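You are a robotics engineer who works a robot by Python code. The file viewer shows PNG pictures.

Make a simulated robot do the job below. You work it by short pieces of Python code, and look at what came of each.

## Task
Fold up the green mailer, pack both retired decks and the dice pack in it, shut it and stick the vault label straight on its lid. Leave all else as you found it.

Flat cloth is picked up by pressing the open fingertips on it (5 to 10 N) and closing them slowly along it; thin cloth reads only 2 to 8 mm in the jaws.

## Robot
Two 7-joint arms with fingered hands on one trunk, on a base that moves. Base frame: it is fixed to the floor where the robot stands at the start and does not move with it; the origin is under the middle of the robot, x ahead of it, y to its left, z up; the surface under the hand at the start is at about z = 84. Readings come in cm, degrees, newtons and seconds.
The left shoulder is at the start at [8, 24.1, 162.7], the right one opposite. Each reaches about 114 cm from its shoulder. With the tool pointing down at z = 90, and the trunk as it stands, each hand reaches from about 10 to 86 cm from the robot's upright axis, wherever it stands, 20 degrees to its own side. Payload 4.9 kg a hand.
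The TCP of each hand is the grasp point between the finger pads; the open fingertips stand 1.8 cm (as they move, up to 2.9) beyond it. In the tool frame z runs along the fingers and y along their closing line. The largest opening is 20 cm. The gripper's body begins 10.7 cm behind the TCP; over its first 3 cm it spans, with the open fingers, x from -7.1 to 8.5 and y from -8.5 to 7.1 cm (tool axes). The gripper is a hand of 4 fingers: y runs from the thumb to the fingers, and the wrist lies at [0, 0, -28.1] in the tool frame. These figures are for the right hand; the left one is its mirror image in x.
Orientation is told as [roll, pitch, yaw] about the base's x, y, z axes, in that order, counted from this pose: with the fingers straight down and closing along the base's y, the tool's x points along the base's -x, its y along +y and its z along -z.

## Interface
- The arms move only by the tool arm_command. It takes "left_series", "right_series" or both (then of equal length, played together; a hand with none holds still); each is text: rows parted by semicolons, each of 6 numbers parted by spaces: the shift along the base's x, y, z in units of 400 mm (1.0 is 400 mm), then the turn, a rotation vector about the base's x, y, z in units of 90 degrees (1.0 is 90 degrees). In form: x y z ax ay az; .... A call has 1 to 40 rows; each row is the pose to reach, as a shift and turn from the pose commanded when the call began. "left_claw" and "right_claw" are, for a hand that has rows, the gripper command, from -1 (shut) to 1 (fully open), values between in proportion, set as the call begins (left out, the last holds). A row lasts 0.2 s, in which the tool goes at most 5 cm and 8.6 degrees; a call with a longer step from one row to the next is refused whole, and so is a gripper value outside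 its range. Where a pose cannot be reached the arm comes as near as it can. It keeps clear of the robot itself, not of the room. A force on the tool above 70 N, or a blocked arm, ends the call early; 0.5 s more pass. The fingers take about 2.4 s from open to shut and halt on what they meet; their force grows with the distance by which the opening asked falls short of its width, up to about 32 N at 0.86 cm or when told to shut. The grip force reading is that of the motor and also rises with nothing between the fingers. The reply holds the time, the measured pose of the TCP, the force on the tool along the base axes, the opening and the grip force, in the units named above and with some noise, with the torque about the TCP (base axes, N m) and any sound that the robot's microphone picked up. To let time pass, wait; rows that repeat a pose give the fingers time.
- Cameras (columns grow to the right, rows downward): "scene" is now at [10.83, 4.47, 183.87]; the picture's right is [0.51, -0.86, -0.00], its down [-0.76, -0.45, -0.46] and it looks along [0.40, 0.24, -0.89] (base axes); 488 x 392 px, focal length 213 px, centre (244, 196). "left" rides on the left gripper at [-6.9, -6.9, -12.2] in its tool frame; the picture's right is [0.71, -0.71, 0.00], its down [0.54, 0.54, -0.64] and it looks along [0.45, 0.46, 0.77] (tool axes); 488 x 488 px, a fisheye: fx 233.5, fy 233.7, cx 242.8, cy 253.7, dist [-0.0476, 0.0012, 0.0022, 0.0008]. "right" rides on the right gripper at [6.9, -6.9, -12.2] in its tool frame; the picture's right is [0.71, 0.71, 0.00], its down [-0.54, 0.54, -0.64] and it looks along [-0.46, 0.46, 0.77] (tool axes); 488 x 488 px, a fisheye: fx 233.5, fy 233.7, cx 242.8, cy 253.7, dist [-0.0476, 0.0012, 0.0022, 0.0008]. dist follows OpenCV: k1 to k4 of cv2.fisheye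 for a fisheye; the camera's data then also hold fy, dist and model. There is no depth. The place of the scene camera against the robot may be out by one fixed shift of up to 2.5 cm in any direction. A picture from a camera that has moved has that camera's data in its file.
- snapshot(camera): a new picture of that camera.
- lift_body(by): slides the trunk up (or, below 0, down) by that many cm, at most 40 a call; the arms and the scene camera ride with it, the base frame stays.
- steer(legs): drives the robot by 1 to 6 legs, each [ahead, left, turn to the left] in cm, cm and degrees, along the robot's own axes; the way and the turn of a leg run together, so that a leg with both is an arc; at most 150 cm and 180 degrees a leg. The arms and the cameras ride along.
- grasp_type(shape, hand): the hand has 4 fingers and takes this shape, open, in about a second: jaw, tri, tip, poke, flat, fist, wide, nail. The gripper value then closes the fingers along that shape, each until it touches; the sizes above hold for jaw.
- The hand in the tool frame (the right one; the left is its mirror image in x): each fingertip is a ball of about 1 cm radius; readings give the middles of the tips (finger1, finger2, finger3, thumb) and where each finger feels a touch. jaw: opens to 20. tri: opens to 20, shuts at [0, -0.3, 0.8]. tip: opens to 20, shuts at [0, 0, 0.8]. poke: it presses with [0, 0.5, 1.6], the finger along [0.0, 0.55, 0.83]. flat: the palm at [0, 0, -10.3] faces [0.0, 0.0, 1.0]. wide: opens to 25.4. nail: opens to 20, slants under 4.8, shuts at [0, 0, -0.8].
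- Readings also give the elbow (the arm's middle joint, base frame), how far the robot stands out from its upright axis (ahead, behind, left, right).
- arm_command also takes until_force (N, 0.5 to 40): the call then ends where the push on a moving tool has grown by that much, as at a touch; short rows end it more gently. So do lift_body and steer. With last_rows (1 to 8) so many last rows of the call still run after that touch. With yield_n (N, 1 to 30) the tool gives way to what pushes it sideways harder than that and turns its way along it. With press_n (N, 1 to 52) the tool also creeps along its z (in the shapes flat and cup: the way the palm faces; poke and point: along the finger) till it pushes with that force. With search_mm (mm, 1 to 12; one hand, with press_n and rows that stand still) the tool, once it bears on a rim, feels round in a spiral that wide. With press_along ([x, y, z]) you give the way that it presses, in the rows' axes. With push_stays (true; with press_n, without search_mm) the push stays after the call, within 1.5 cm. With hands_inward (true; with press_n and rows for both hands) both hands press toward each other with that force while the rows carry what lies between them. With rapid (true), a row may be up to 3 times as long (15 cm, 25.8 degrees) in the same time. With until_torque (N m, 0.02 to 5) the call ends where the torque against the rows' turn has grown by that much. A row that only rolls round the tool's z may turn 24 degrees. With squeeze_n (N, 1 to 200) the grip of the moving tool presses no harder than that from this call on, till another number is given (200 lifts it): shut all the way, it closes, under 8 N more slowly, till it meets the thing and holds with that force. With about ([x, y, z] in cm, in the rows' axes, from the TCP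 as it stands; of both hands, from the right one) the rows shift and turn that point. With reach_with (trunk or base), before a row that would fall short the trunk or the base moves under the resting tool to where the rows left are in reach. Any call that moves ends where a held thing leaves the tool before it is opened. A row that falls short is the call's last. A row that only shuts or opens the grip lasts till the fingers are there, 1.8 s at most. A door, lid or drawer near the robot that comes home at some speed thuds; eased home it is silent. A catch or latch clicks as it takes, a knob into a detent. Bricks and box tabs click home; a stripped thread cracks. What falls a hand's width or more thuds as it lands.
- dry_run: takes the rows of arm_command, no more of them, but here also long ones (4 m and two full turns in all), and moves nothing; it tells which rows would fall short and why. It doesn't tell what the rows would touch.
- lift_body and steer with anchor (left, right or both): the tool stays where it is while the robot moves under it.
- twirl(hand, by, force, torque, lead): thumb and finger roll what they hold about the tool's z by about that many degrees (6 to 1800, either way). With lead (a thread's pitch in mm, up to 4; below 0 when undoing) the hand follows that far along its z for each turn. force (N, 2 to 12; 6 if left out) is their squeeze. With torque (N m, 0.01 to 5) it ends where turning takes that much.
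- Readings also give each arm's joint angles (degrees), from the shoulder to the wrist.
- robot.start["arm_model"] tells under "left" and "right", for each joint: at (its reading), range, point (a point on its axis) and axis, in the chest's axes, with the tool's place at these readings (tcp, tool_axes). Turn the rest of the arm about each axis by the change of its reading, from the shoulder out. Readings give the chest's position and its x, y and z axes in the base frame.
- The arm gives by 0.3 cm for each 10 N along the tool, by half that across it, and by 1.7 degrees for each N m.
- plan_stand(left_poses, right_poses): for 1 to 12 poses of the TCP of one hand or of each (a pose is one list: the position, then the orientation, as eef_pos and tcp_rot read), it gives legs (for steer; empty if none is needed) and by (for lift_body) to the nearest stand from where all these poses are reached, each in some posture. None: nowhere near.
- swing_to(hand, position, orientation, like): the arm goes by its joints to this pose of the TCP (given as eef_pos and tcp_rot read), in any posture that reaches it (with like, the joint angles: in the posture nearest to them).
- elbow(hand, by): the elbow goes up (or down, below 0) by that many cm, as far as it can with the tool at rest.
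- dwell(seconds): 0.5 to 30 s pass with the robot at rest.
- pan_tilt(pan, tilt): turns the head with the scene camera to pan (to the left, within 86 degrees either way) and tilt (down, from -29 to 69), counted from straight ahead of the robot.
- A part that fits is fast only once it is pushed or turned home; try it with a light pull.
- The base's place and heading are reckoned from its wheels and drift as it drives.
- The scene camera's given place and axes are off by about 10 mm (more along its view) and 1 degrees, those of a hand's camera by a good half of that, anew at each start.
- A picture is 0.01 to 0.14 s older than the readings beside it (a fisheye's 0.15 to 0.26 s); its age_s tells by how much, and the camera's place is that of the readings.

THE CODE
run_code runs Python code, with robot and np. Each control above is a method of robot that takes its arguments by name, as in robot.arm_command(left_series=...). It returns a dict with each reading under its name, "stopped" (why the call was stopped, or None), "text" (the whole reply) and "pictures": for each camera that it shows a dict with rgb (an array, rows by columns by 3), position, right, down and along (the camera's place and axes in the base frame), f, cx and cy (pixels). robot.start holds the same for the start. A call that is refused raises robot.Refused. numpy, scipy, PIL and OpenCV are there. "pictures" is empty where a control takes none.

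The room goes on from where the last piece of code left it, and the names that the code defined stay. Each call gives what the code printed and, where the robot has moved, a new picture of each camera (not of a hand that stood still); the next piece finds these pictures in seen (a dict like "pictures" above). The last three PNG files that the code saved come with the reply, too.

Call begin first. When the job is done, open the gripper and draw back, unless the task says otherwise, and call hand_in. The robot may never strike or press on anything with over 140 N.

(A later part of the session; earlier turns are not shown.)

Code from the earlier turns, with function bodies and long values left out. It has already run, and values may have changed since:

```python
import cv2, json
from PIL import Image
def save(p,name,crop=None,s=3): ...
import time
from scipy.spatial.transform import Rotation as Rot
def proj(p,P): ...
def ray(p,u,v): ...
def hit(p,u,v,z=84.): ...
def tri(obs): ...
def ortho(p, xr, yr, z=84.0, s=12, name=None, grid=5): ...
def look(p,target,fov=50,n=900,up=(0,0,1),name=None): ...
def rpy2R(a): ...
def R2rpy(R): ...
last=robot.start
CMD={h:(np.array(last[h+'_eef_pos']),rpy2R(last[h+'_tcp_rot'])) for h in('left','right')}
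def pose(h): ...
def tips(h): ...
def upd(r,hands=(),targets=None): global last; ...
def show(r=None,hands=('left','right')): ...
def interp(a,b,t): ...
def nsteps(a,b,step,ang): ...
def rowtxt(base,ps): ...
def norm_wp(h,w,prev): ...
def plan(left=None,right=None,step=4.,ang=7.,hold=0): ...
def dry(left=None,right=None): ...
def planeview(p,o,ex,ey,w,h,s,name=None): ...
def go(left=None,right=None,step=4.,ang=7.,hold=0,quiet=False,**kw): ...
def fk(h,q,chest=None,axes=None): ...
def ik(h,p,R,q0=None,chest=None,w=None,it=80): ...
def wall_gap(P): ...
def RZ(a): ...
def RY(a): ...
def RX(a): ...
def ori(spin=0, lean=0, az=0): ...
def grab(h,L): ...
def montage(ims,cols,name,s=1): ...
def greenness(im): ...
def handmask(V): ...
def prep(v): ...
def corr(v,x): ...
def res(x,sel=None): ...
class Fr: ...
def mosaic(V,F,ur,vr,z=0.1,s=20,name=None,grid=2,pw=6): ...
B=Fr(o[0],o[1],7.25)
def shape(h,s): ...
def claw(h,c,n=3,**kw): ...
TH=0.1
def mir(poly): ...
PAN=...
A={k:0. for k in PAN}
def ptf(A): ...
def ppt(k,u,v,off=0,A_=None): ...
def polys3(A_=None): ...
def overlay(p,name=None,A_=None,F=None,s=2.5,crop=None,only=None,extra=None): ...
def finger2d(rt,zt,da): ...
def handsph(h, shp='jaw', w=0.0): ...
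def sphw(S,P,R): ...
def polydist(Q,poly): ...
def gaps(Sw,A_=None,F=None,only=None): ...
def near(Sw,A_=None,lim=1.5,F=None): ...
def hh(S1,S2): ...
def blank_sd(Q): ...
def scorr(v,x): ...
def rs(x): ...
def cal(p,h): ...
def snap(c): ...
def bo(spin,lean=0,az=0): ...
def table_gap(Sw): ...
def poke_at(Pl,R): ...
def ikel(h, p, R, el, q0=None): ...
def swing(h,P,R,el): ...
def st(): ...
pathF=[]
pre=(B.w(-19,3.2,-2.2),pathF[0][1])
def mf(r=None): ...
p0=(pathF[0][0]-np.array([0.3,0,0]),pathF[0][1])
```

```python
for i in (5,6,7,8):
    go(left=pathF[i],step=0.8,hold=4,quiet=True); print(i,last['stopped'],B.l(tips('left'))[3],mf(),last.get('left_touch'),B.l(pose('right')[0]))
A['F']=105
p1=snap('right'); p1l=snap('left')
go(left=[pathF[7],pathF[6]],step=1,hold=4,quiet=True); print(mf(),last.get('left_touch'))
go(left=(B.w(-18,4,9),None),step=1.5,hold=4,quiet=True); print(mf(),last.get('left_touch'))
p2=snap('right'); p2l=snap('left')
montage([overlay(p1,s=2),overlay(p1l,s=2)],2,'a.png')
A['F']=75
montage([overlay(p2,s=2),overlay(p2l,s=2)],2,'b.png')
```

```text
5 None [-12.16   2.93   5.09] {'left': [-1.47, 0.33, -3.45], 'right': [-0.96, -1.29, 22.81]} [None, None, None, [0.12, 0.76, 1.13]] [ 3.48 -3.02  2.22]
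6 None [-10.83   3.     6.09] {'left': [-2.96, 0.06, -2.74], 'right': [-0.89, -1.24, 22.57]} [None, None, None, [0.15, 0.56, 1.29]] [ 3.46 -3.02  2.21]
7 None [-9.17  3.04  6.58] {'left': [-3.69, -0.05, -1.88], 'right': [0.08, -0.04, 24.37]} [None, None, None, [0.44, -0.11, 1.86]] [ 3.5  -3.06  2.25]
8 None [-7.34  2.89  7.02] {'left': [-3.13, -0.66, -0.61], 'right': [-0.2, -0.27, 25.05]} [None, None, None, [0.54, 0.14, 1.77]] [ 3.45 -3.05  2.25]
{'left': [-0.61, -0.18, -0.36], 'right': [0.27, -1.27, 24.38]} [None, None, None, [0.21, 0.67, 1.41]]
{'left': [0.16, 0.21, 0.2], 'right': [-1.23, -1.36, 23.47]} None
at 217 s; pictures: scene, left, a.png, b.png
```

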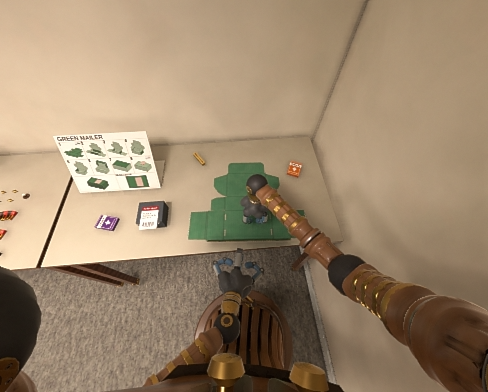

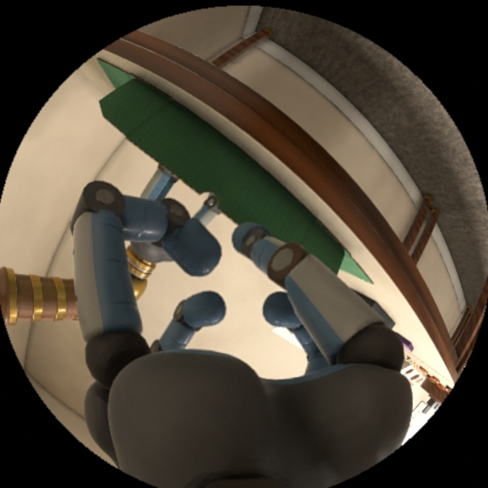

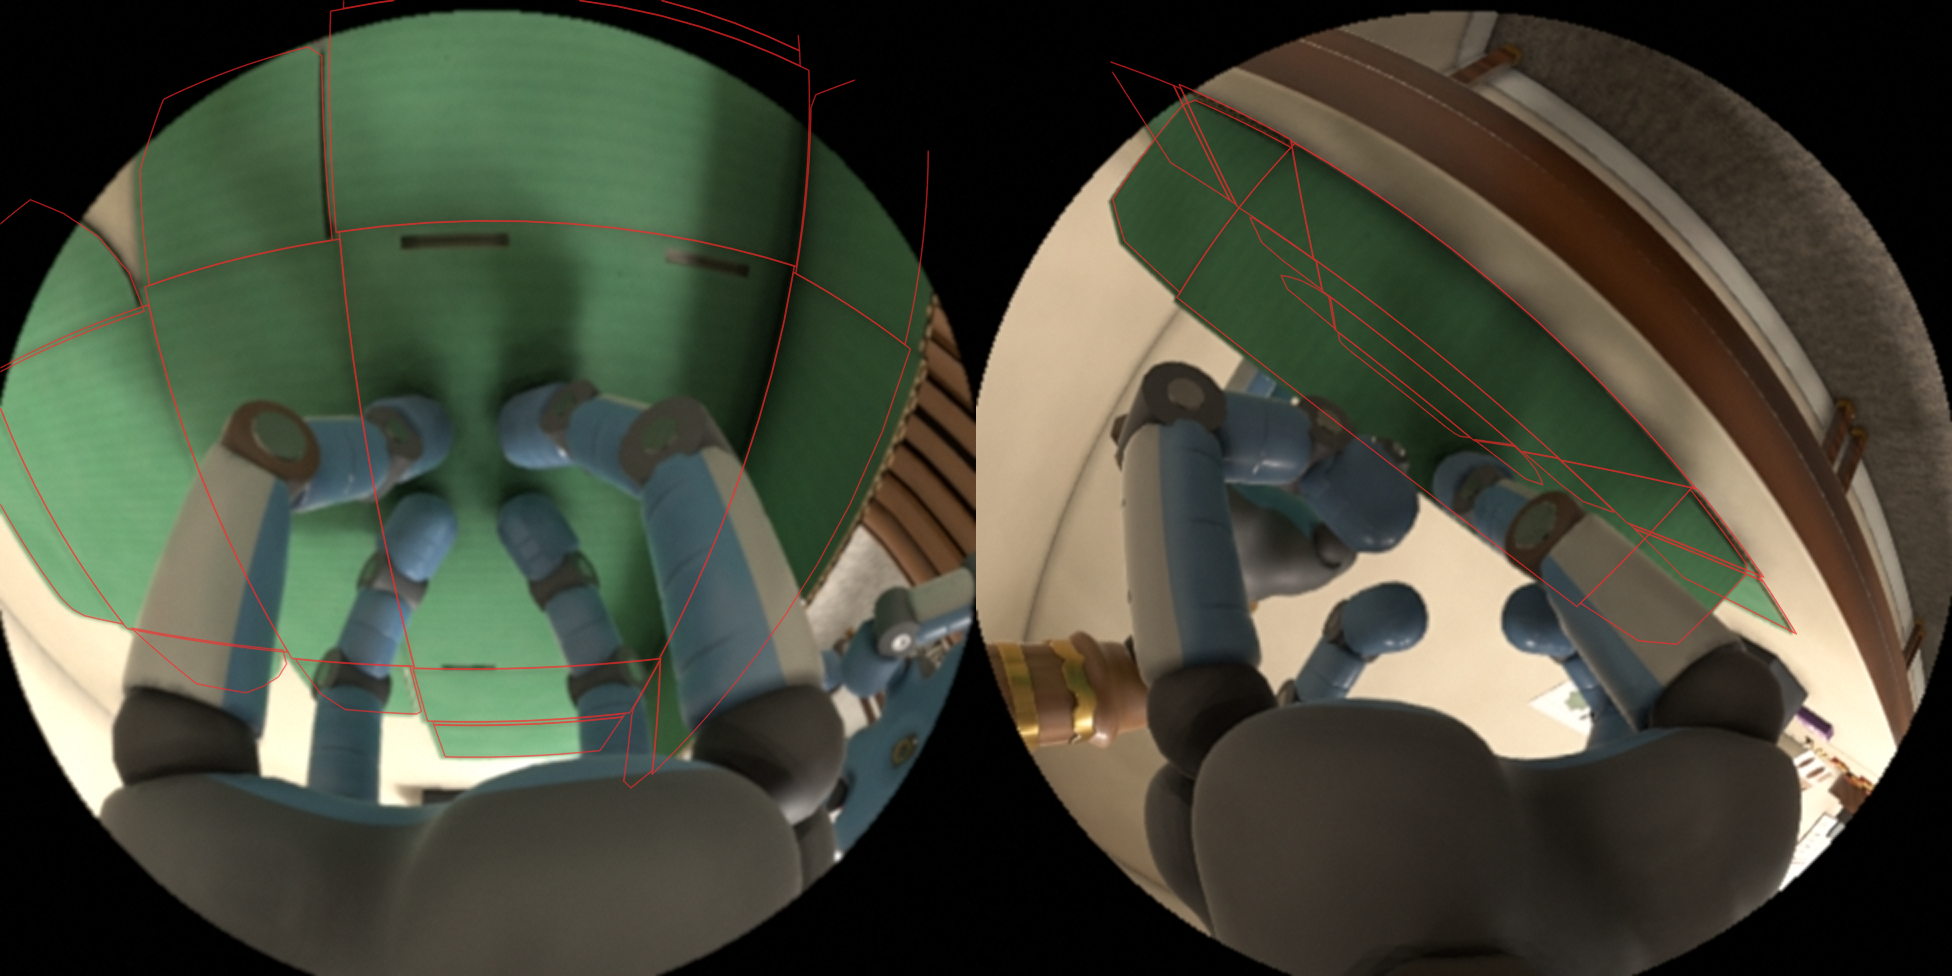

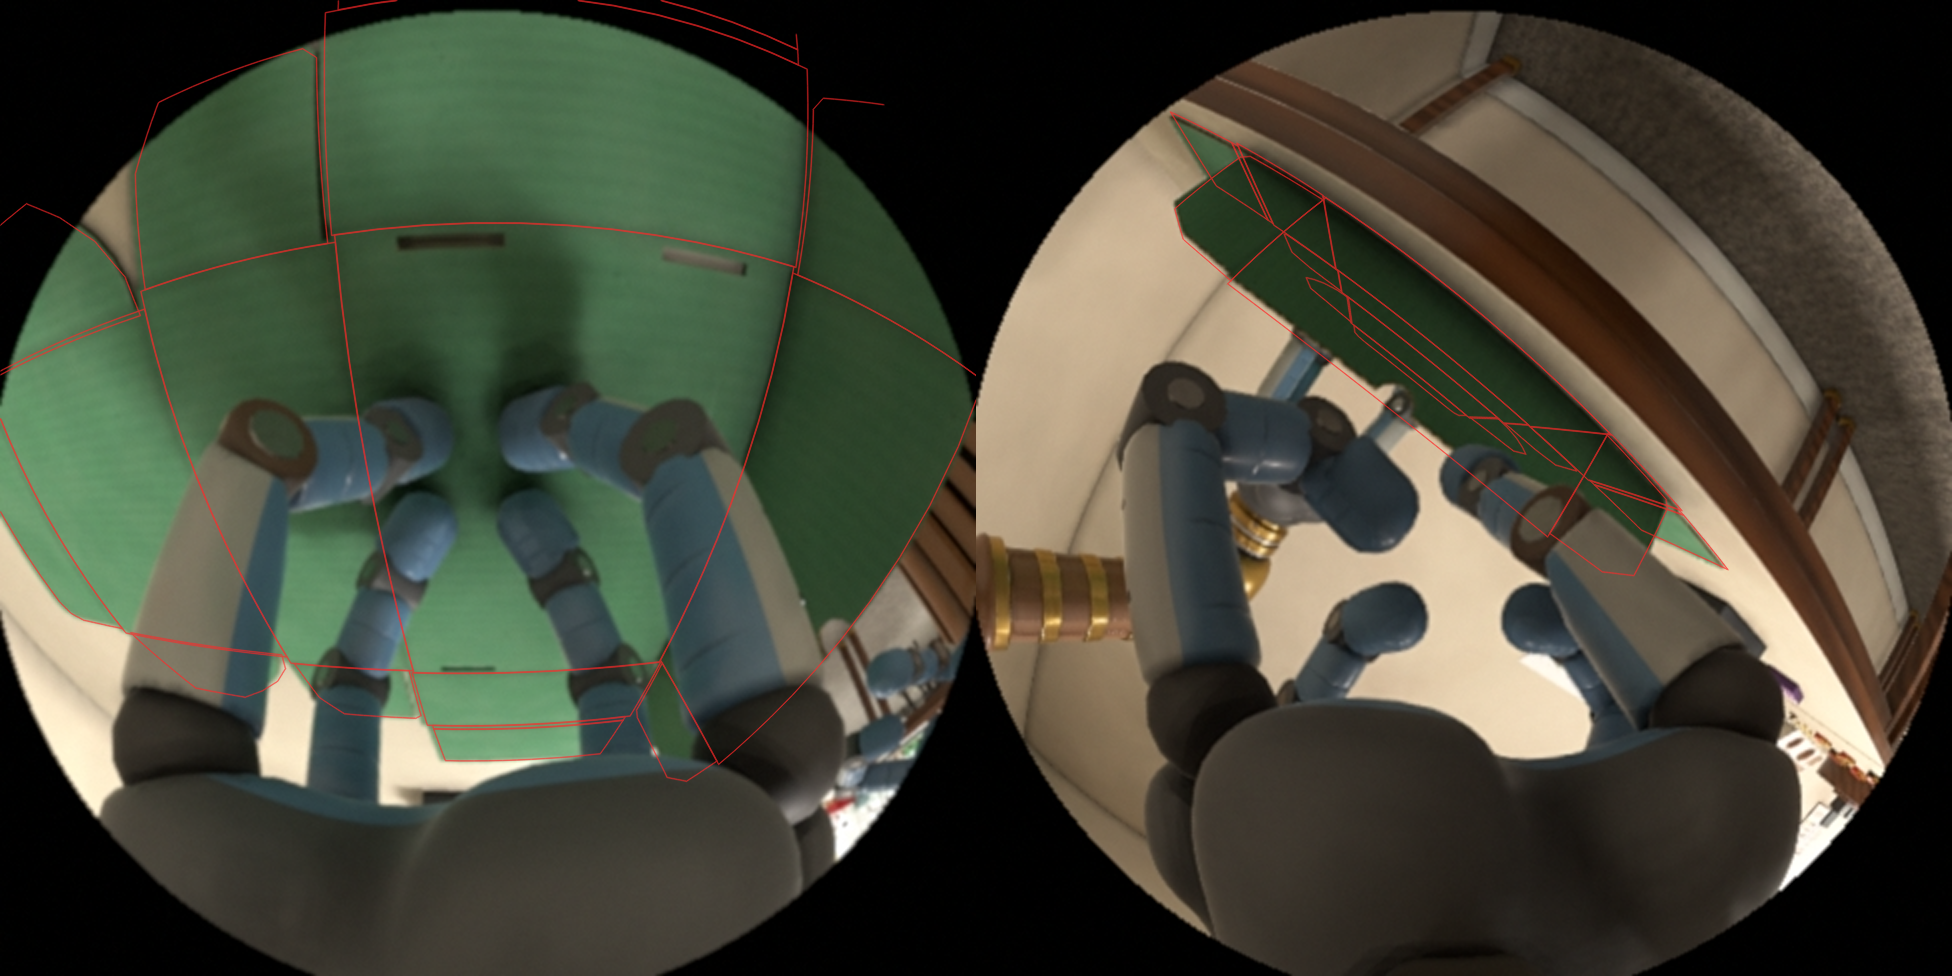

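```python
_hs=handsph
def handsph(h,shp='jaw',w=0.):
    S=_hs(h,shp,w); S[-1]=[7.6*(1 if h=='right' else -1),-7.6,-13.5,1.9,60]; S[S[:,4]%10>2.4,3]=np.where(S[S[:,4]%10>2.4,4]<40,1.2,S[S[:,4]%10>2.4,3]); return S
def cursph(h):
    s=last[h+'_shape']; s=s if s in('jaw','tip','nail','poke') else 'jaw'
    return sphw(handsph(h,s,last[h+'_gripper_width']),*pose(h))
def armsph(h):
    _,_,pts,_=fk(h,last[h+'_joint angles']); S=[]
    for a,b,r in((pts[1],pts[3],6.5),(pts[3],pts[5],4.5)):
        for t in np.linspace(0,1,14): S.append([*(a+(b-a)*t),r,70])
    return np.array(S)
def snap(c):
    p=cal(robot.snapshot(camera=c)['pictures'][c],c)
    S=np.vstack([cursph('left'),cursph('right'),armsph('left'),armsph('right')])
    S=S[np.linalg.norm(S[:,:3]-p['position'],axis=1)>S[:,3]+1.6]; p['occ']=S
    p['g']=cv2.GaussianBlur(p['rgb'].astype(np.float32),(0,0),0.7); return p
EDG={}
for k,(par,hp,d,poly) in PAN.items():
    E=[]
    for a,b in zip(poly,poly[1:]+poly[:1]):
        a=np.array(a);b=np.array(b);L=np.linalg.norm(b-a); n=max(1,int(L/0.5))
        for t in (np.arange(n)+.5)/n: E.append([*(a+(b-a)*t),TH,*((b-a)/L),0])
    EDG[k]=np.array(E)
def inpoly(Q,poly):
    a=np.array(poly); d=np.roll(a,-1,0)-a
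    cr=d[:,0]*(Q[:,None,1]-a[:,1])-d[:,1]*(Q[:,None,0]-a[:,0]); return (cr>=0).all(1)|(cr<=0).all(1)
def visible(p,Pl,T,F,skip=None):
    c=F.l(p['position']); vis=np.ones(len(Pl),bool); D=Pl-c; L=np.linalg.norm(D,axis=1)
    for k in PAN:
        R,t=T[k]; c2=(c-t)@R; D2=D@R; s=(TH-c2[2])/(D2[:,2]+1e-9); m=(s>0)&(s<1-0.45/L)
        if m.any(): vis[np.where(m)[0][inpoly(c2+D2[m]*s[m,None],PAN[k][3])]]=False
    if 'occ' in p:
        C=F.l(p['occ'][:,:3])-c; U=D/L[:,None]; t=np.clip(U@C.T,0,L[:,None]); d2=(C*C).sum(1)-2*t*(U@C.T)+t*t
        vis&=~(d2<(p['occ'][:,3]+0.35)**2).any(1)
    return vis
def escore(pics,A_,F,keys,w=1.2):
    T=ptf(A_); Pl=np.vstack([EDG[k][:,:3]@T[k][0].T+T[k][1] for k in keys]); Tl=np.vstack([EDG[k][:,3:]@T[k][0].T for k in keys]); s=0
    for p in pics:
        v=visible(p,Pl,T,F); uv=proj(p,F.w(Pl[v])); u2=proj(p,F.w(Pl[v]+0.1*Tl[v]))
        ok=(np.hypot(uv[:,0]-243,uv[:,1]-253.7)<240) if p['hand']!='scene' else (uv.min(1)>2)
        uv=uv[ok]; t=u2[ok]-uv
        if not len(uv): continue
        ln=np.linalg.norm(t,axis=1); n=np.c_[-t[:,1],t[:,0]]/(ln[:,None]+1e-9)
        f=lambda x: cv2.remap(p['g'],x[None,:,0].astype(np.float32),x[None,:,1].astype(np.float32),cv2.INTER_LINEAR)[0]
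        a,b=f(uv+n*w),f(uv-n*w); gr=np.maximum(greenness(f(uv+n*(w+1.5))),greenness(f(uv-n*(w+1.5))))>0.14
        d=np.linalg.norm(a-b,axis=1)/(np.linalg.norm(a+b,axis=1)/2+20)
        s+=((np.sqrt(np.minimum(d,0.7))-0.17)*gr*np.minimum(ln*5,4)).sum()
    return s
def desc(k): return [k]+[x for c in PAN if PAN[c][0]==k for x in desc(c)]
def scan(pics,k,lo,hi,keys=None,step=1.,apply=True):
    xs=np.arange(lo,hi+.01,step); sc=np.array([escore(pics,dict(A,**{k:x}),B,keys or desc(k)) for x in xs])
    pk=[i for i in range(len(xs)) if sc[i]==sc[max(0,i-3):i+4].max()]; pk.sort(key=lambda i:-sc[i])
    print(k,[(float(xs[i]),int(sc[i])) for i in pk[:3]])
    if apply: A[k]=float(xs[pk[0]])
from scipy.optimize import minimize
def fit(pics,ks=(),posefit=True,keys=None,s0=1.):
    global B
    def un(x):
        F=Fr(*B.w(x[0]*.3,x[1]*.3,0)[:2],B.a+x[2]*.8) if posefit else B
        return dict(A,**{k:A[k]+2*x[3+i] for i,k in enumerate(ks)}),F
    x=np.zeros(3+len(ks)); idx=list(range(0 if posefit else 3,len(x)))
    for w,stp in((3,1.5*s0),(2,0.7),(1.2,0.35),(1.2,0.15)):
        best=escore(pics,*un(x),keys or list(PAN),w)
        for rep in range(6):
            ch=False
            for i in idx:
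                for sg in(1,-1):
                    while True:
                        y=x.copy(); y[i]+=sg*stp; s=escore(pics,*un(y),keys or list(PAN),w)
                        if s>best: best=s; x=y; ch=True
                        else: break
            if not ch: break
    a,F=un(x); print('moved',(x[:3]*[.3,.3,.8]).round(2),'B',F.o[:2],round(F.a,2),{k:round(a[k],1) for k in ks},int(best)); A.update(a); B=F
def overlay(p,name=None,A_=None,F=None,s=2,crop=None,only=None,extra=None,al=0.8):
    F=F or B; T=ptf(A_ or A)
    im=cv2.resize(p['rgb'],None,fx=s,fy=s,interpolation=cv2.INTER_CUBIC).copy(); ov=im.copy()
    Pl=np.vstack([EDG[k][:,:3]@T[k][0].T+T[k][1] for k in (only or PAN)]); v=visible(p,Pl,T,F)
    for uv in proj(p,F.w(Pl[v])): cv2.circle(ov,tuple(int(round(x*8)) for x in (uv+.5)*s-.5),9,(255,30,30),-1,cv2.LINE_AA,3)
    if extra is not None:
        for uv in proj(p,np.array(extra)): cv2.circle(ov,tuple(int(round(x)) for x in (uv+.5)*s-.5),3,(255,255,0),-1)
    im=cv2.addWeighted(ov,al,im,1-al,0)
    if crop: im=im[int(crop[1]*s):int(crop[3]*s),int(crop[0]*s):int(crop[2]*s)]
    if name: Image.fromarray(im).save(name)
    return im
def both(): return [snap('left'),snap('right')]
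def ov2(P,name='a.png',s=1.8): montage([overlay(p,s=s) for p in P],2,name)
P=both(); t0=time.time(); scan(P,'F',55,100); fit(P,['F','FL','FR']); print(time.time()-t0); ov2(P)
```

```text
F [(68.0, 297), (89.0, 160)]
moved [ 0.45  0.03 -1.08] B [52.75  2.7 ] 6.17 {'F': np.float64(68.5), 'FL': np.float64(-2.9), 'FR': np.float64(-2.4)} 684
2.848588228225708
at 217 s; pictures: a.png
```

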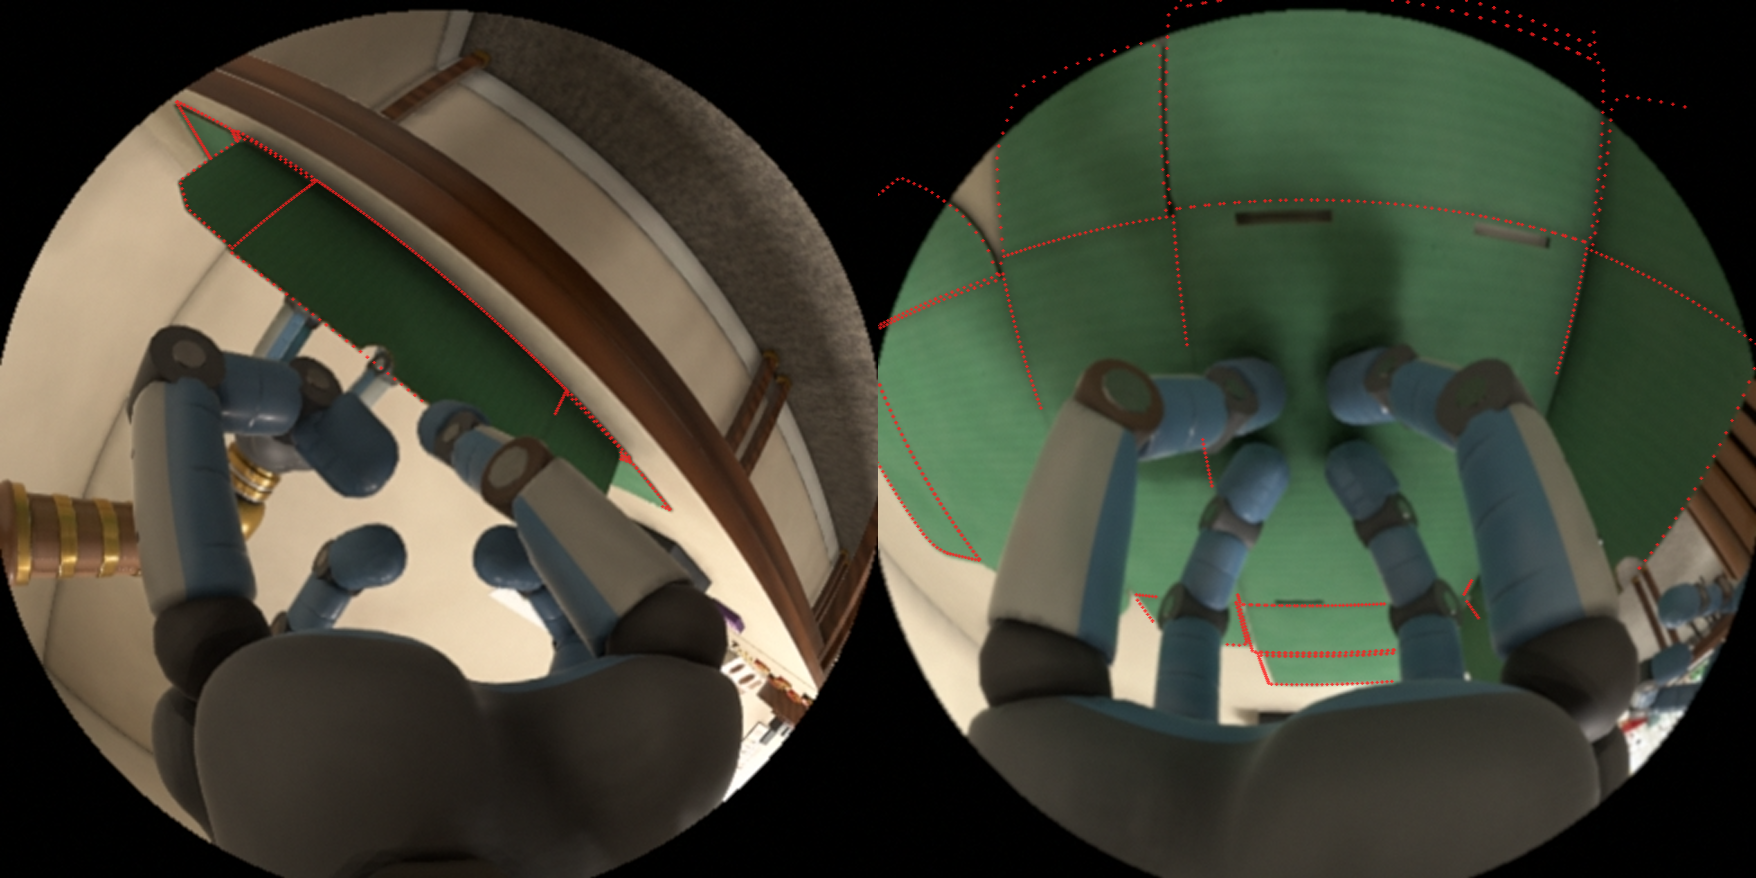

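```python
A['FL']=A['FR']=0
E=Fr(40.25,1.08,10.5)
go(left=[(B.w(-17,10,18),bo(-100,50,-10)),(B.w(-8,24,20),bo(-135,25,-45))],quiet=True)
go(right=(pose('right')[0]+[0,0,2.5],None),step=1,quiet=True)
claw('right',-0.3,n=6)
go(right=(B.w(2,0,3.2),bo(45)),quiet=True)
go(right=(None,None),hold=8,press_n=8,quiet=True); print(mf(),B.l(tips('right')))
def drag(h,F2,f=8,step=0.6):
    global B
    p,R=pose(h); CMD[h]=(p,R)
    tp=F2.w(B.l(p)); tR=RZ(F2.a-B.a)@R
    r=go(**{h:(tp,tR)},step=step,ang=1.5,press_n=f,press_along=[0,0,-1],quiet=True); B=F2; print(r['stopped'],r[h+'_ft_force'],r[h+'_eef_pos']); return r
o=E.w(8,4,0); drag('right',Fr(o[0],o[1],10.5))
P=both(); fit(P,['F']); ov2(P); st()
```

```text
!! off target right 0.84 0.2
!! off target right 0.87 0.2
!! off target right 0.95 0.4
{'left': [0.17, 0.19, 0.13], 'right': [-1.54, -0.84, 7.62]} [[-1.07 -3.36  1.44]
 [-1.08  3.08  1.43]
 [ 5.17  2.9   1.36]
 [ 5.36 -3.34  1.4 ]]
None [2.7, -1.7, 8.4] [49.5, 6.7, 86.23]
moved [ 4.95  3.3  -1.4 ] B [51.65 10.62] 9.1 {'F': np.float64(66.9)} 367
left B [-6.94 16.33 19.95] q [-73.5, -55.8, 44.4, 132.4, 33.7, -61.7, 4.3] elbow [0.96, 59.04, 135.19] wall 110.2
right B [-2.75 -3.53  2.23] q [17.3, 15.7, -68.8, 81.8, 14.4, -87.4, -95.1] elbow [22.07, -24.32, 119.85] wall 24.5
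at 229 s; pictures: scene, right, left, a.png
```

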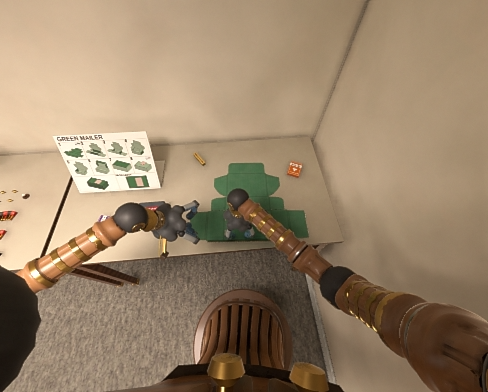

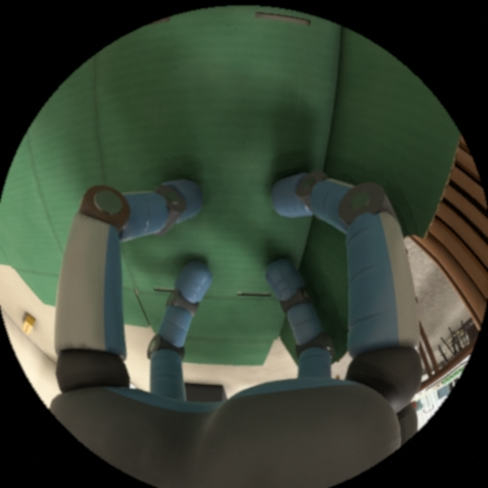

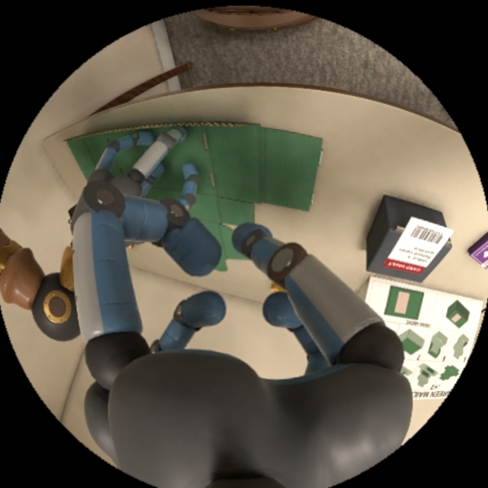

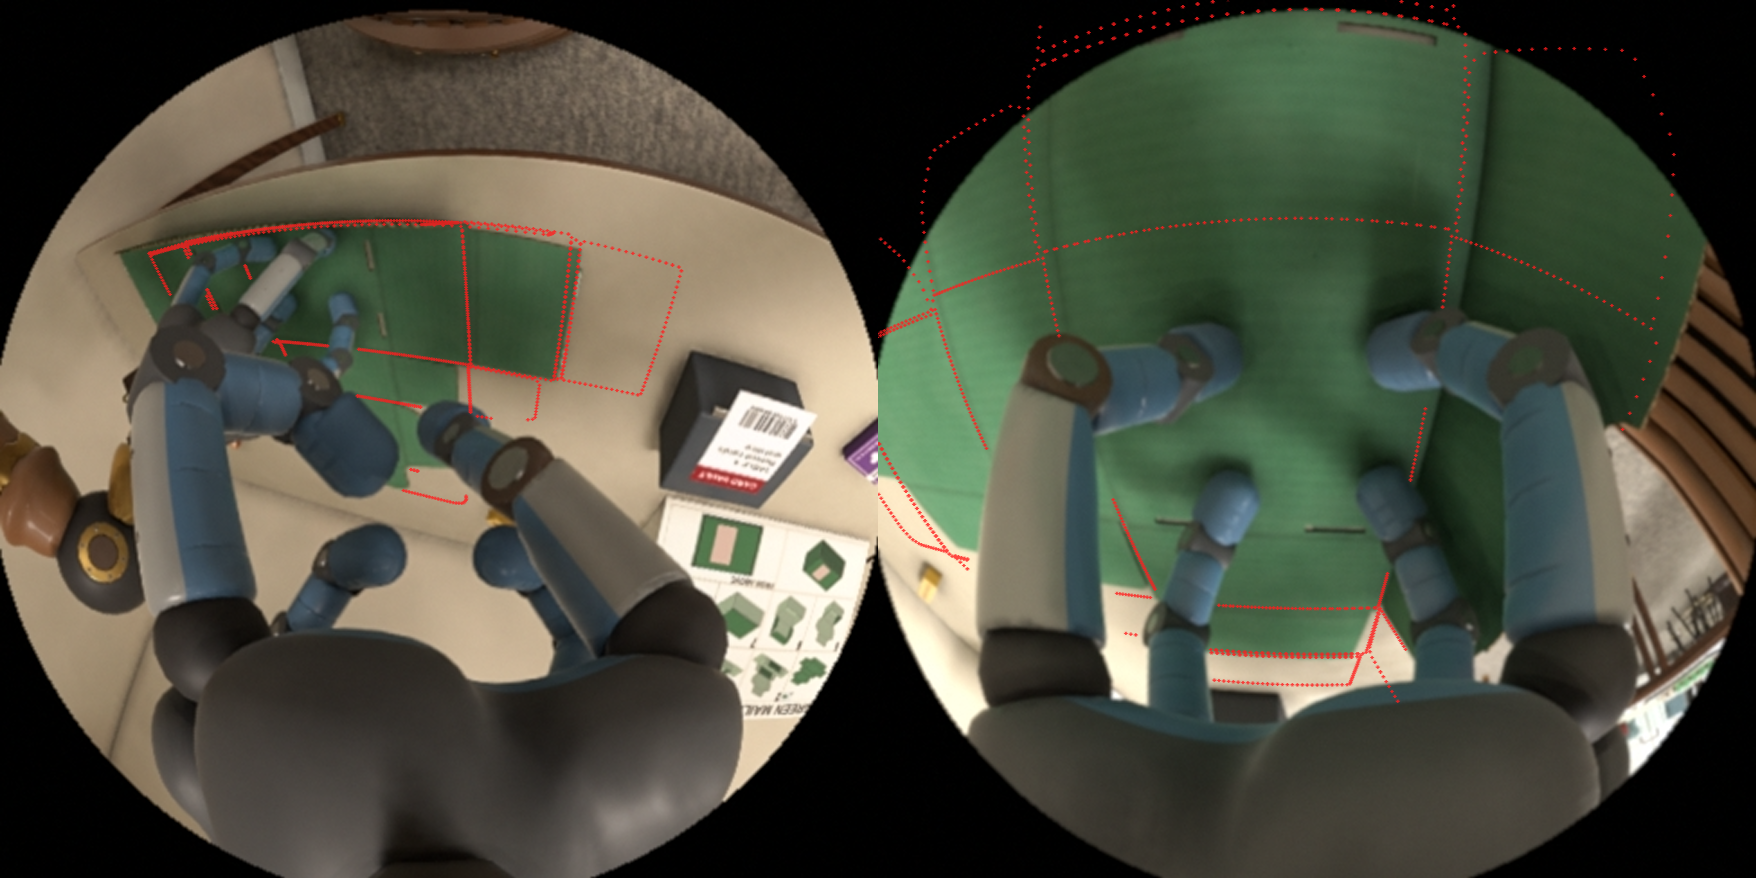

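```python
def sync(h):
    p,R=pose(h); F=np.array(last.get(h+'_mean force') or last[h+'_ft_force'],float)
    if np.linalg.norm(F)<2.5: F*=0
    Ft=R.T@F; CMD[h]=(p-R@(Ft*[0.015,0.015,0.03]),R)
def go(left=None,right=None,step=4.,ang=7.,hold=0,quiet=False,**kw):
    rows=plan(left,right,step,ang,hold)
    n=len(next(iter(rows.values())))
    soft=any(k in kw for k in('press_n','yield_n','reach_with'))
    for i in range(0,n,40):
        a={h+'_series':rowtxt(CMD[h],rows[h][i:i+40]) for h in rows}
        r=robot.arm_command(**a,**kw)
        upd(r,rows.keys(),{h:rows[h][i:i+40][-1] for h in rows})
        short=False
        for h in rows:
            if soft or r['stopped']: sync(h)
            elif (h+' hand out of reach') in r['text'] or np.linalg.norm(pose(h)[0]-CMD[h][0])>2: CMD[h]=pose(h); short=True; print('!! short',h)
        snd=[l for l in r['text'].split('\n') if any(w in l.lower() for w in('sound','click','thud','crack','heard'))]
        if snd: print('SOUND',snd)
        if r['stopped'] or short: break
    for h in rows:
        e=np.linalg.norm(pose(h)[0]-rows[h][-1][0]); g=np.degrees(Rot.from_matrix(pose(h)[1]@rows[h][-1][1].T).magnitude())
        if (e>0.6 or g>2.5) and not r['stopped'] and not soft: print('!! off target',h,round(e,2),round(g,1))
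    if r['stopped'] and quiet: print('STOPPED:',r['stopped'][:110])
    if not quiet: show(r,tuple(rows.keys()))
    return r
def settle(h,tol=0.15):
    # in free air: take up what is left between the aim and the measured pose
    t=CMD[h]; go(**{h:(None,None)},hold=2,quiet=True); p,R=pose(h)
    if np.linalg.norm(p-t[0])>tol or Rot.from_matrix(R@t[1].T).magnitude()>0.012:
        CMD[h]=(p,R); go(**{h:t},hold=2,quiet=True)
B=Fr(52.75,2.7,6.17); A['F']=68
sync('right')
go(right=[(pose('right')[0]+[1,0,4],None),(B.w(0,-3,14),None)],step=2,quiet=True); settle('right')
P=both(); fit(P,['F']); ov2(P); st()
```

```text
moved [-0.04 -0.24  0.64] B [52.73  2.46] 6.81 {'F': np.float64(63.9)} 659
left B [-7.67 24.27 19.94] q [-73.5, -55.9, 44.4, 132.5, 33.7, -61.7, 4.3] elbow [0.6, 58.89, 135.13] wall 110.1
right B [-0.07 -2.49 14.1 ] q [28.1, 15.1, -67.2, 98.8, 14.1, -104.1, -103.4] elbow [21.32, -26.94, 120.01] wall 22.1
at 233 s; pictures: scene, right, a.png
```

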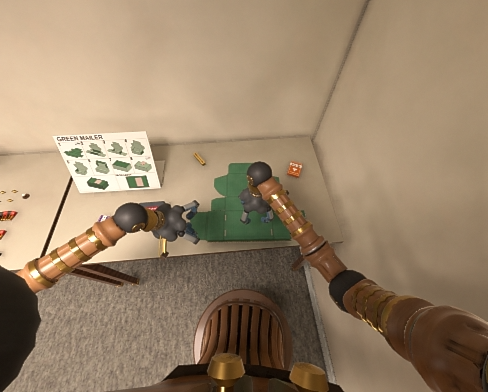

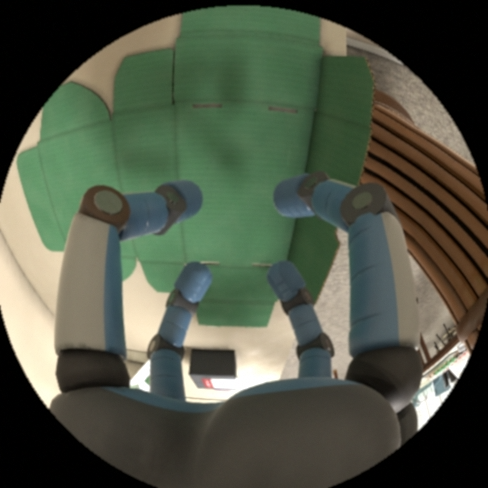

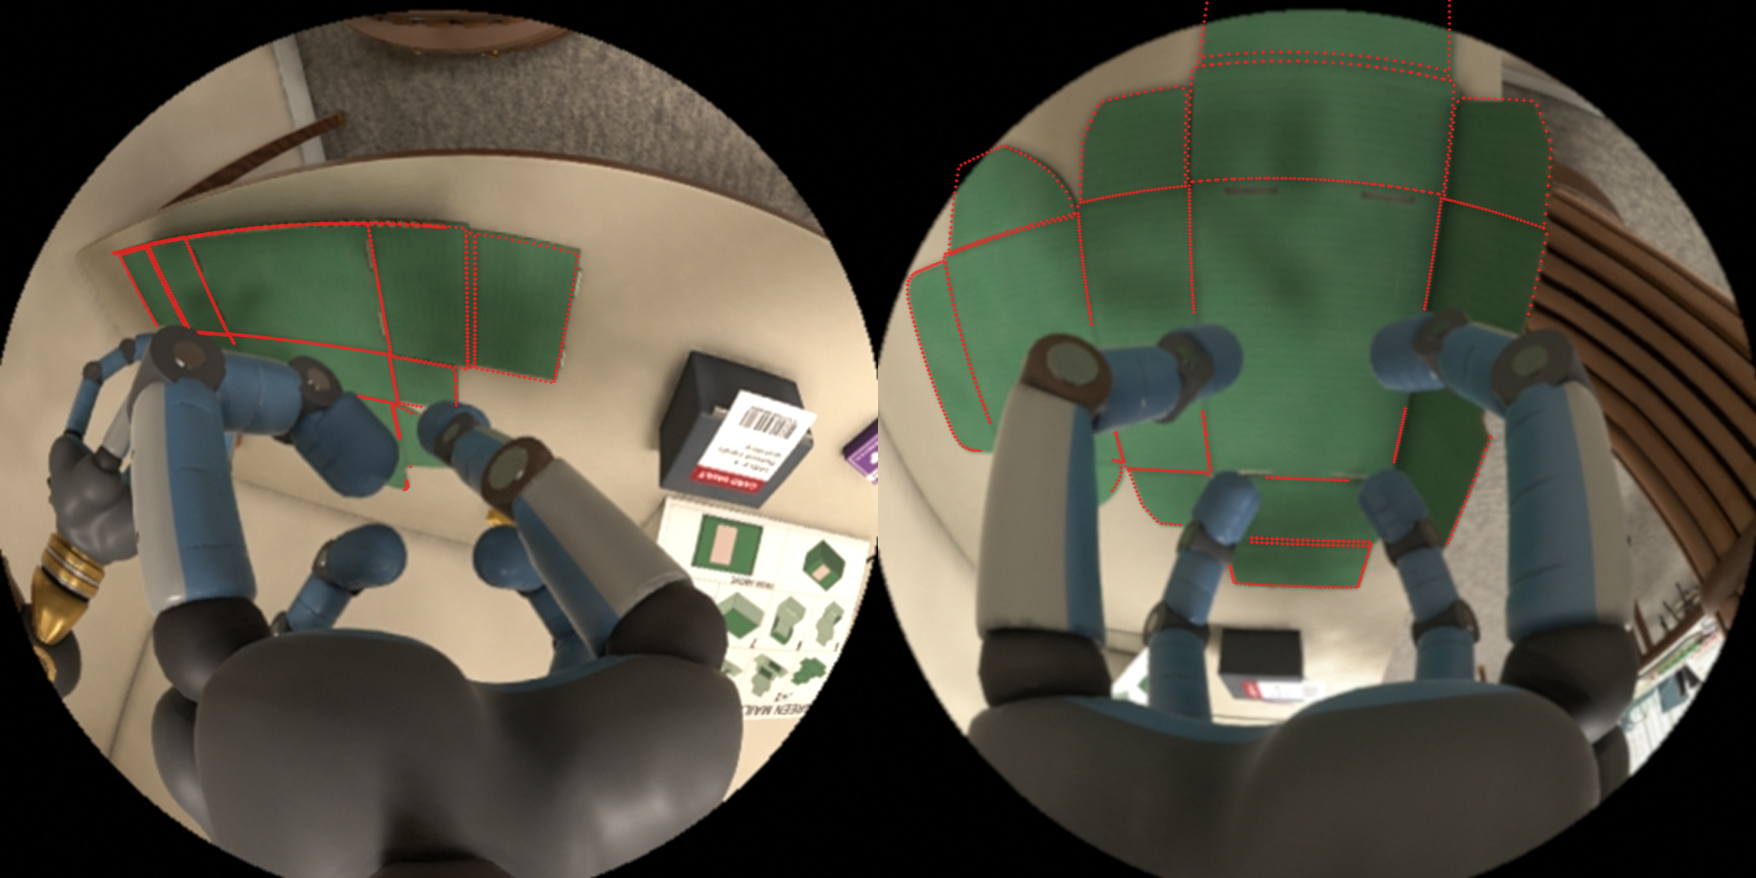

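```python
for i in range(3):
    upd(robot.dwell(seconds=10)); P=both(); scan(P,'F',50,80,step=0.5)
```

```text
F [(64.0, 229), (78.0, 74)]
F [(64.0, 230)]
F [(64.0, 229)]
at 263 s; pictures: scene
```

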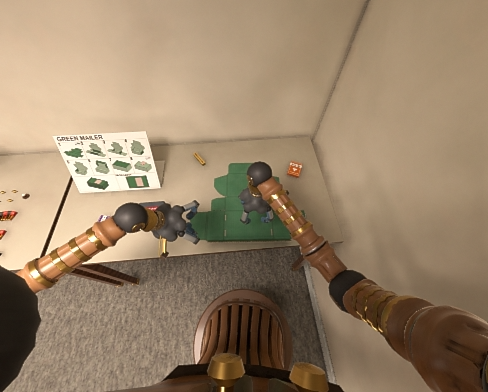

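```python
Rg=bo(45,26,0)
pg=B.w(ppt('F',-13.4,0))-Rg@np.array([0,0,0.8])
up=pg-Rg@np.array([0,0,6.])
print(near(sphw(handsph('right','jaw',6),pg,Rg)))
go(right=[(B.w(-8,0,15),bo(45,15,0)),(up,Rg)],right_claw=-0.4,quiet=True); settle('right')
go(right=(pg,Rg),step=1,until_force=4,quiet=True)
claw('right',-1,n=8,squeeze_n=12); show(hands=['right']); print(B.l(tips('right')))
P=both(); fit(P,['F']); ov2(P)
```

```text
{'F': (1.49, 2.9, [-13.4, -2.8, -2.7])}
t 273.9 stopped: None
  right [42.42, 1.09, 90.15] [-19.1, -18.0, 54.6] F [0.0, 0.2, 0.4] T [0.0, -0.03, 0.01] w 0.47 ff 12.2
  > left_mean force: [0.07, 0.03, -0.03]
  > right_mean force: [0.0, 0.16, 0.09]
  > right_touch: [[0.79, -0.21, 0.63], [-0.23, 0.66, 0.84], [-0.53, -0.01, 0.8], [-0.05, -0.63, 0.83]]
  > right joints allow a turn about the tool's z of: [10.0, -70.0]
[[-10.99  -0.97   5.08]
 [-10.86   0.62   5.05]
 [ -9.33   0.44   5.69]
 [ -9.39  -0.88   5.79]]
moved [ 0.36  0.   -0.28] B [53.09  2.5 ] 6.53 {'F': np.float64(62.6)} 498
at 274 s; pictures: scene, right, a.png
```

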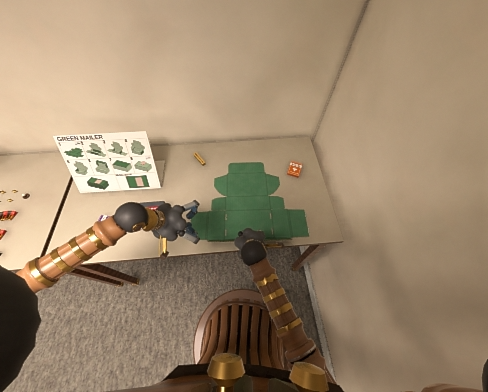

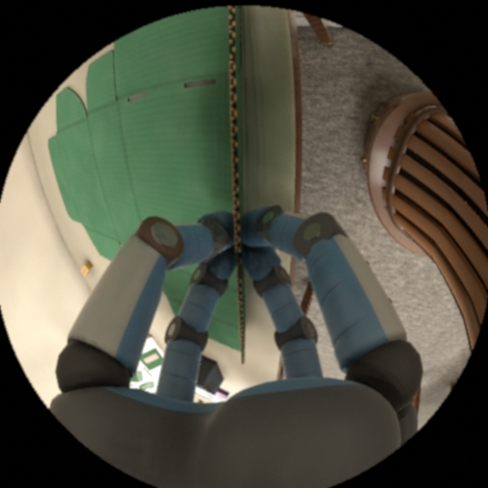

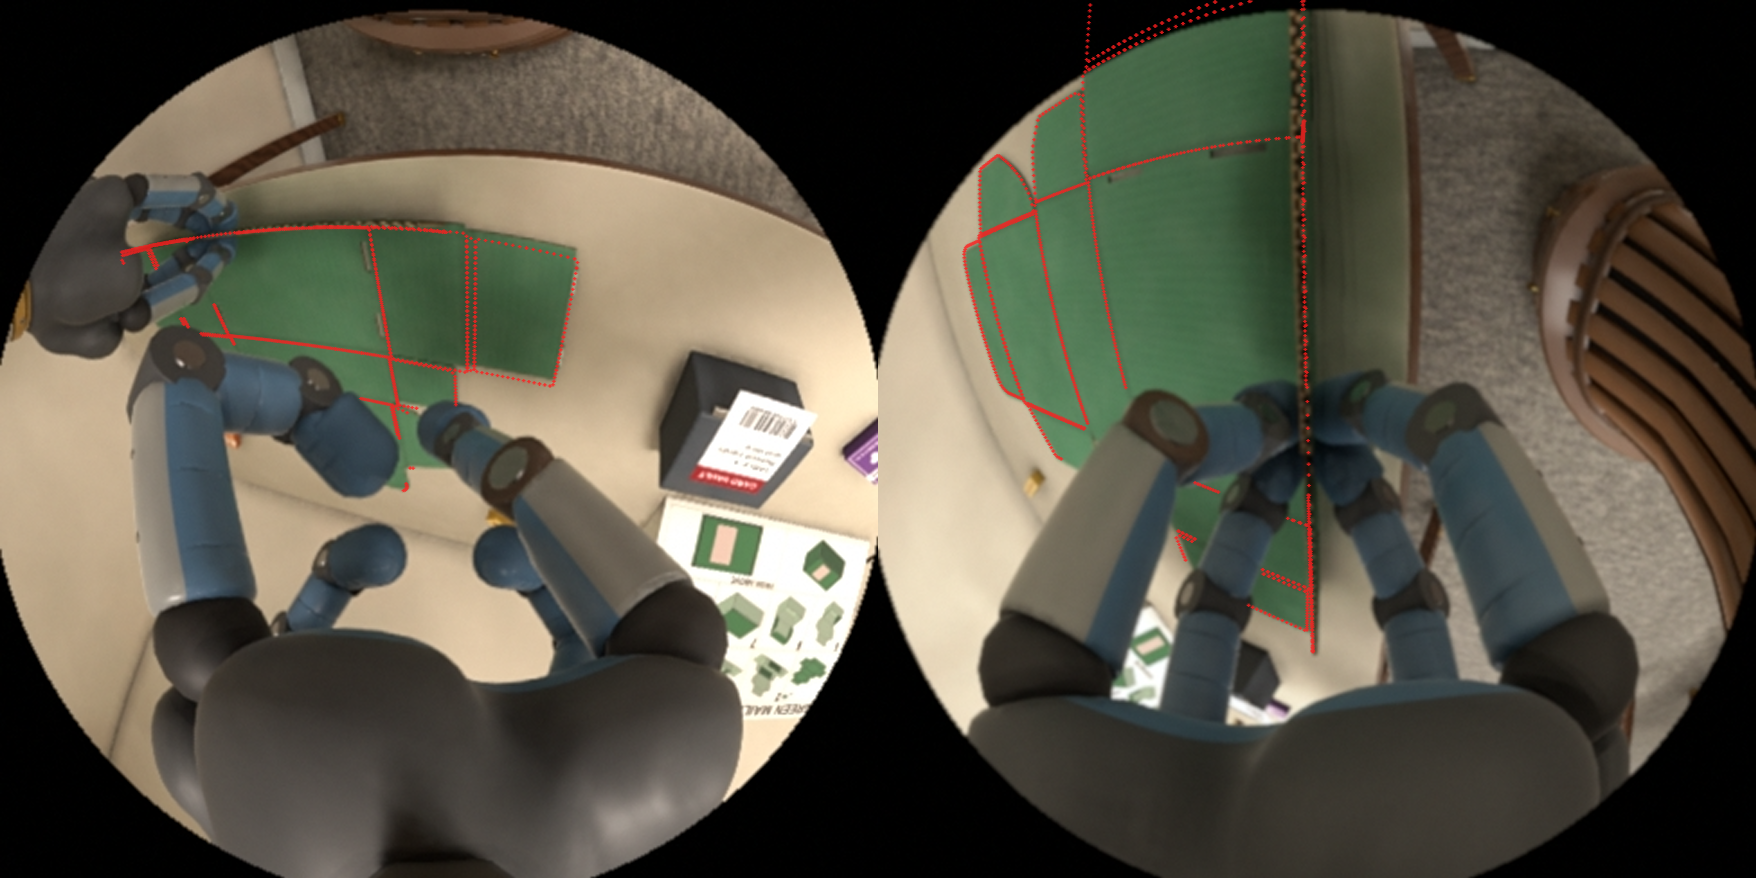

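```python
B=Fr(52.73,2.46,6.81); A['F']=64
o=E.w(3.9,7,0); F2=Fr(o[0],o[1],10.5)
def carried(h,F2,dz=0):
    p,R=CMD[h]; return (F2.w(B.l(p))+[0,0,dz],RZ(F2.a-B.a)@R)
t=carried('right',F2); print(t[0]); st()
go(left=(B.w(-6,34,24),None),quiet=True)
dry(right=t);
```

```text
[32.44  6.75 89.94]
left B [-7.68 24.27 19.94] q [-73.7, -55.8, 44.6, 132.4, 33.9, -61.9, 4.3] elbow [0.73, 59.01, 135.0] wall 110.2
right B [-10.4   -0.14   6.15] q [-0.3, -21.5, -31.7, 108.2, -22.3, -65.9, -108.9] elbow [-5.02, -22.15, 119.65] wall 31.3
every row is in reach
right fingertips at the last pose, as now bent (base frame): [[32.3, 5.7, 89.1], [32.1, 7.3, 89.0], [33.6, 7.5, 89.7], [33.9, 6.0, 89.8]]
at 276 s; pictures: scene, left
```

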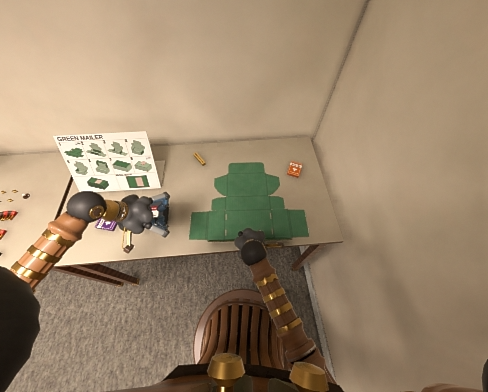

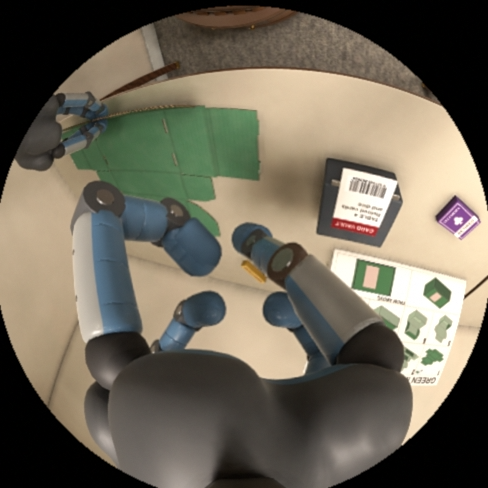

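```python
# first sideways, so the last stretch is a straight pull that lines the blank up
o=E.w(8,7.5,0); Fm=Fr(o[0],o[1],10.5)
go(right=[carried('right',Fm,0.1),carried('right',F2,0.0)],step=0.6,ang=1,hold=3); B=F2
P=both()+[snap('scene')]; fit(P[:1]+P[2:],[],s0=2); ov2(P[:2]); print(E.l(B.w(0,0,0))); st()
```

```text
t 280.8 stopped: None
  right [32.67, 6.59, 90.01] [-19.1, -18.0, 58.0] F [0.8, 0.7, -0.2] T [0.03, 0.02, -0.01] w 0.48 ff 11.9
  > left_mean force: [-0.09, -0.1, 0.11]
  > right_mean force: [0.19, -0.23, 0.37]
  > right_touch: [[0.75, -0.22, 0.76], [-0.24, 0.68, 0.82], [-0.49, 0.09, 0.84], [0.02, -0.57, 0.81]]
  > right joints allow a turn about the tool's z of: [0.0, -90.0]
moved [ 0.32 -0.64 -0.84] B [43.24  8.1 ] 9.66 {} 482
[4.21 6.36 0.  ]
left B [ 3.6  27.11 23.95] q [-59.2, -52.9, 55.3, 132.0, 48.8, -70.0, -18.2] elbow [-6.45, 55.58, 133.81] wall 108.1
right B [-10.67   0.29   6.01] q [-12.1, -25.4, -34.5, 109.3, -29.8, -66.8, -97.0] elbow [-8.27, -25.08, 120.77] wall 28.9
at 281 s; pictures: scene, right, a.png
```

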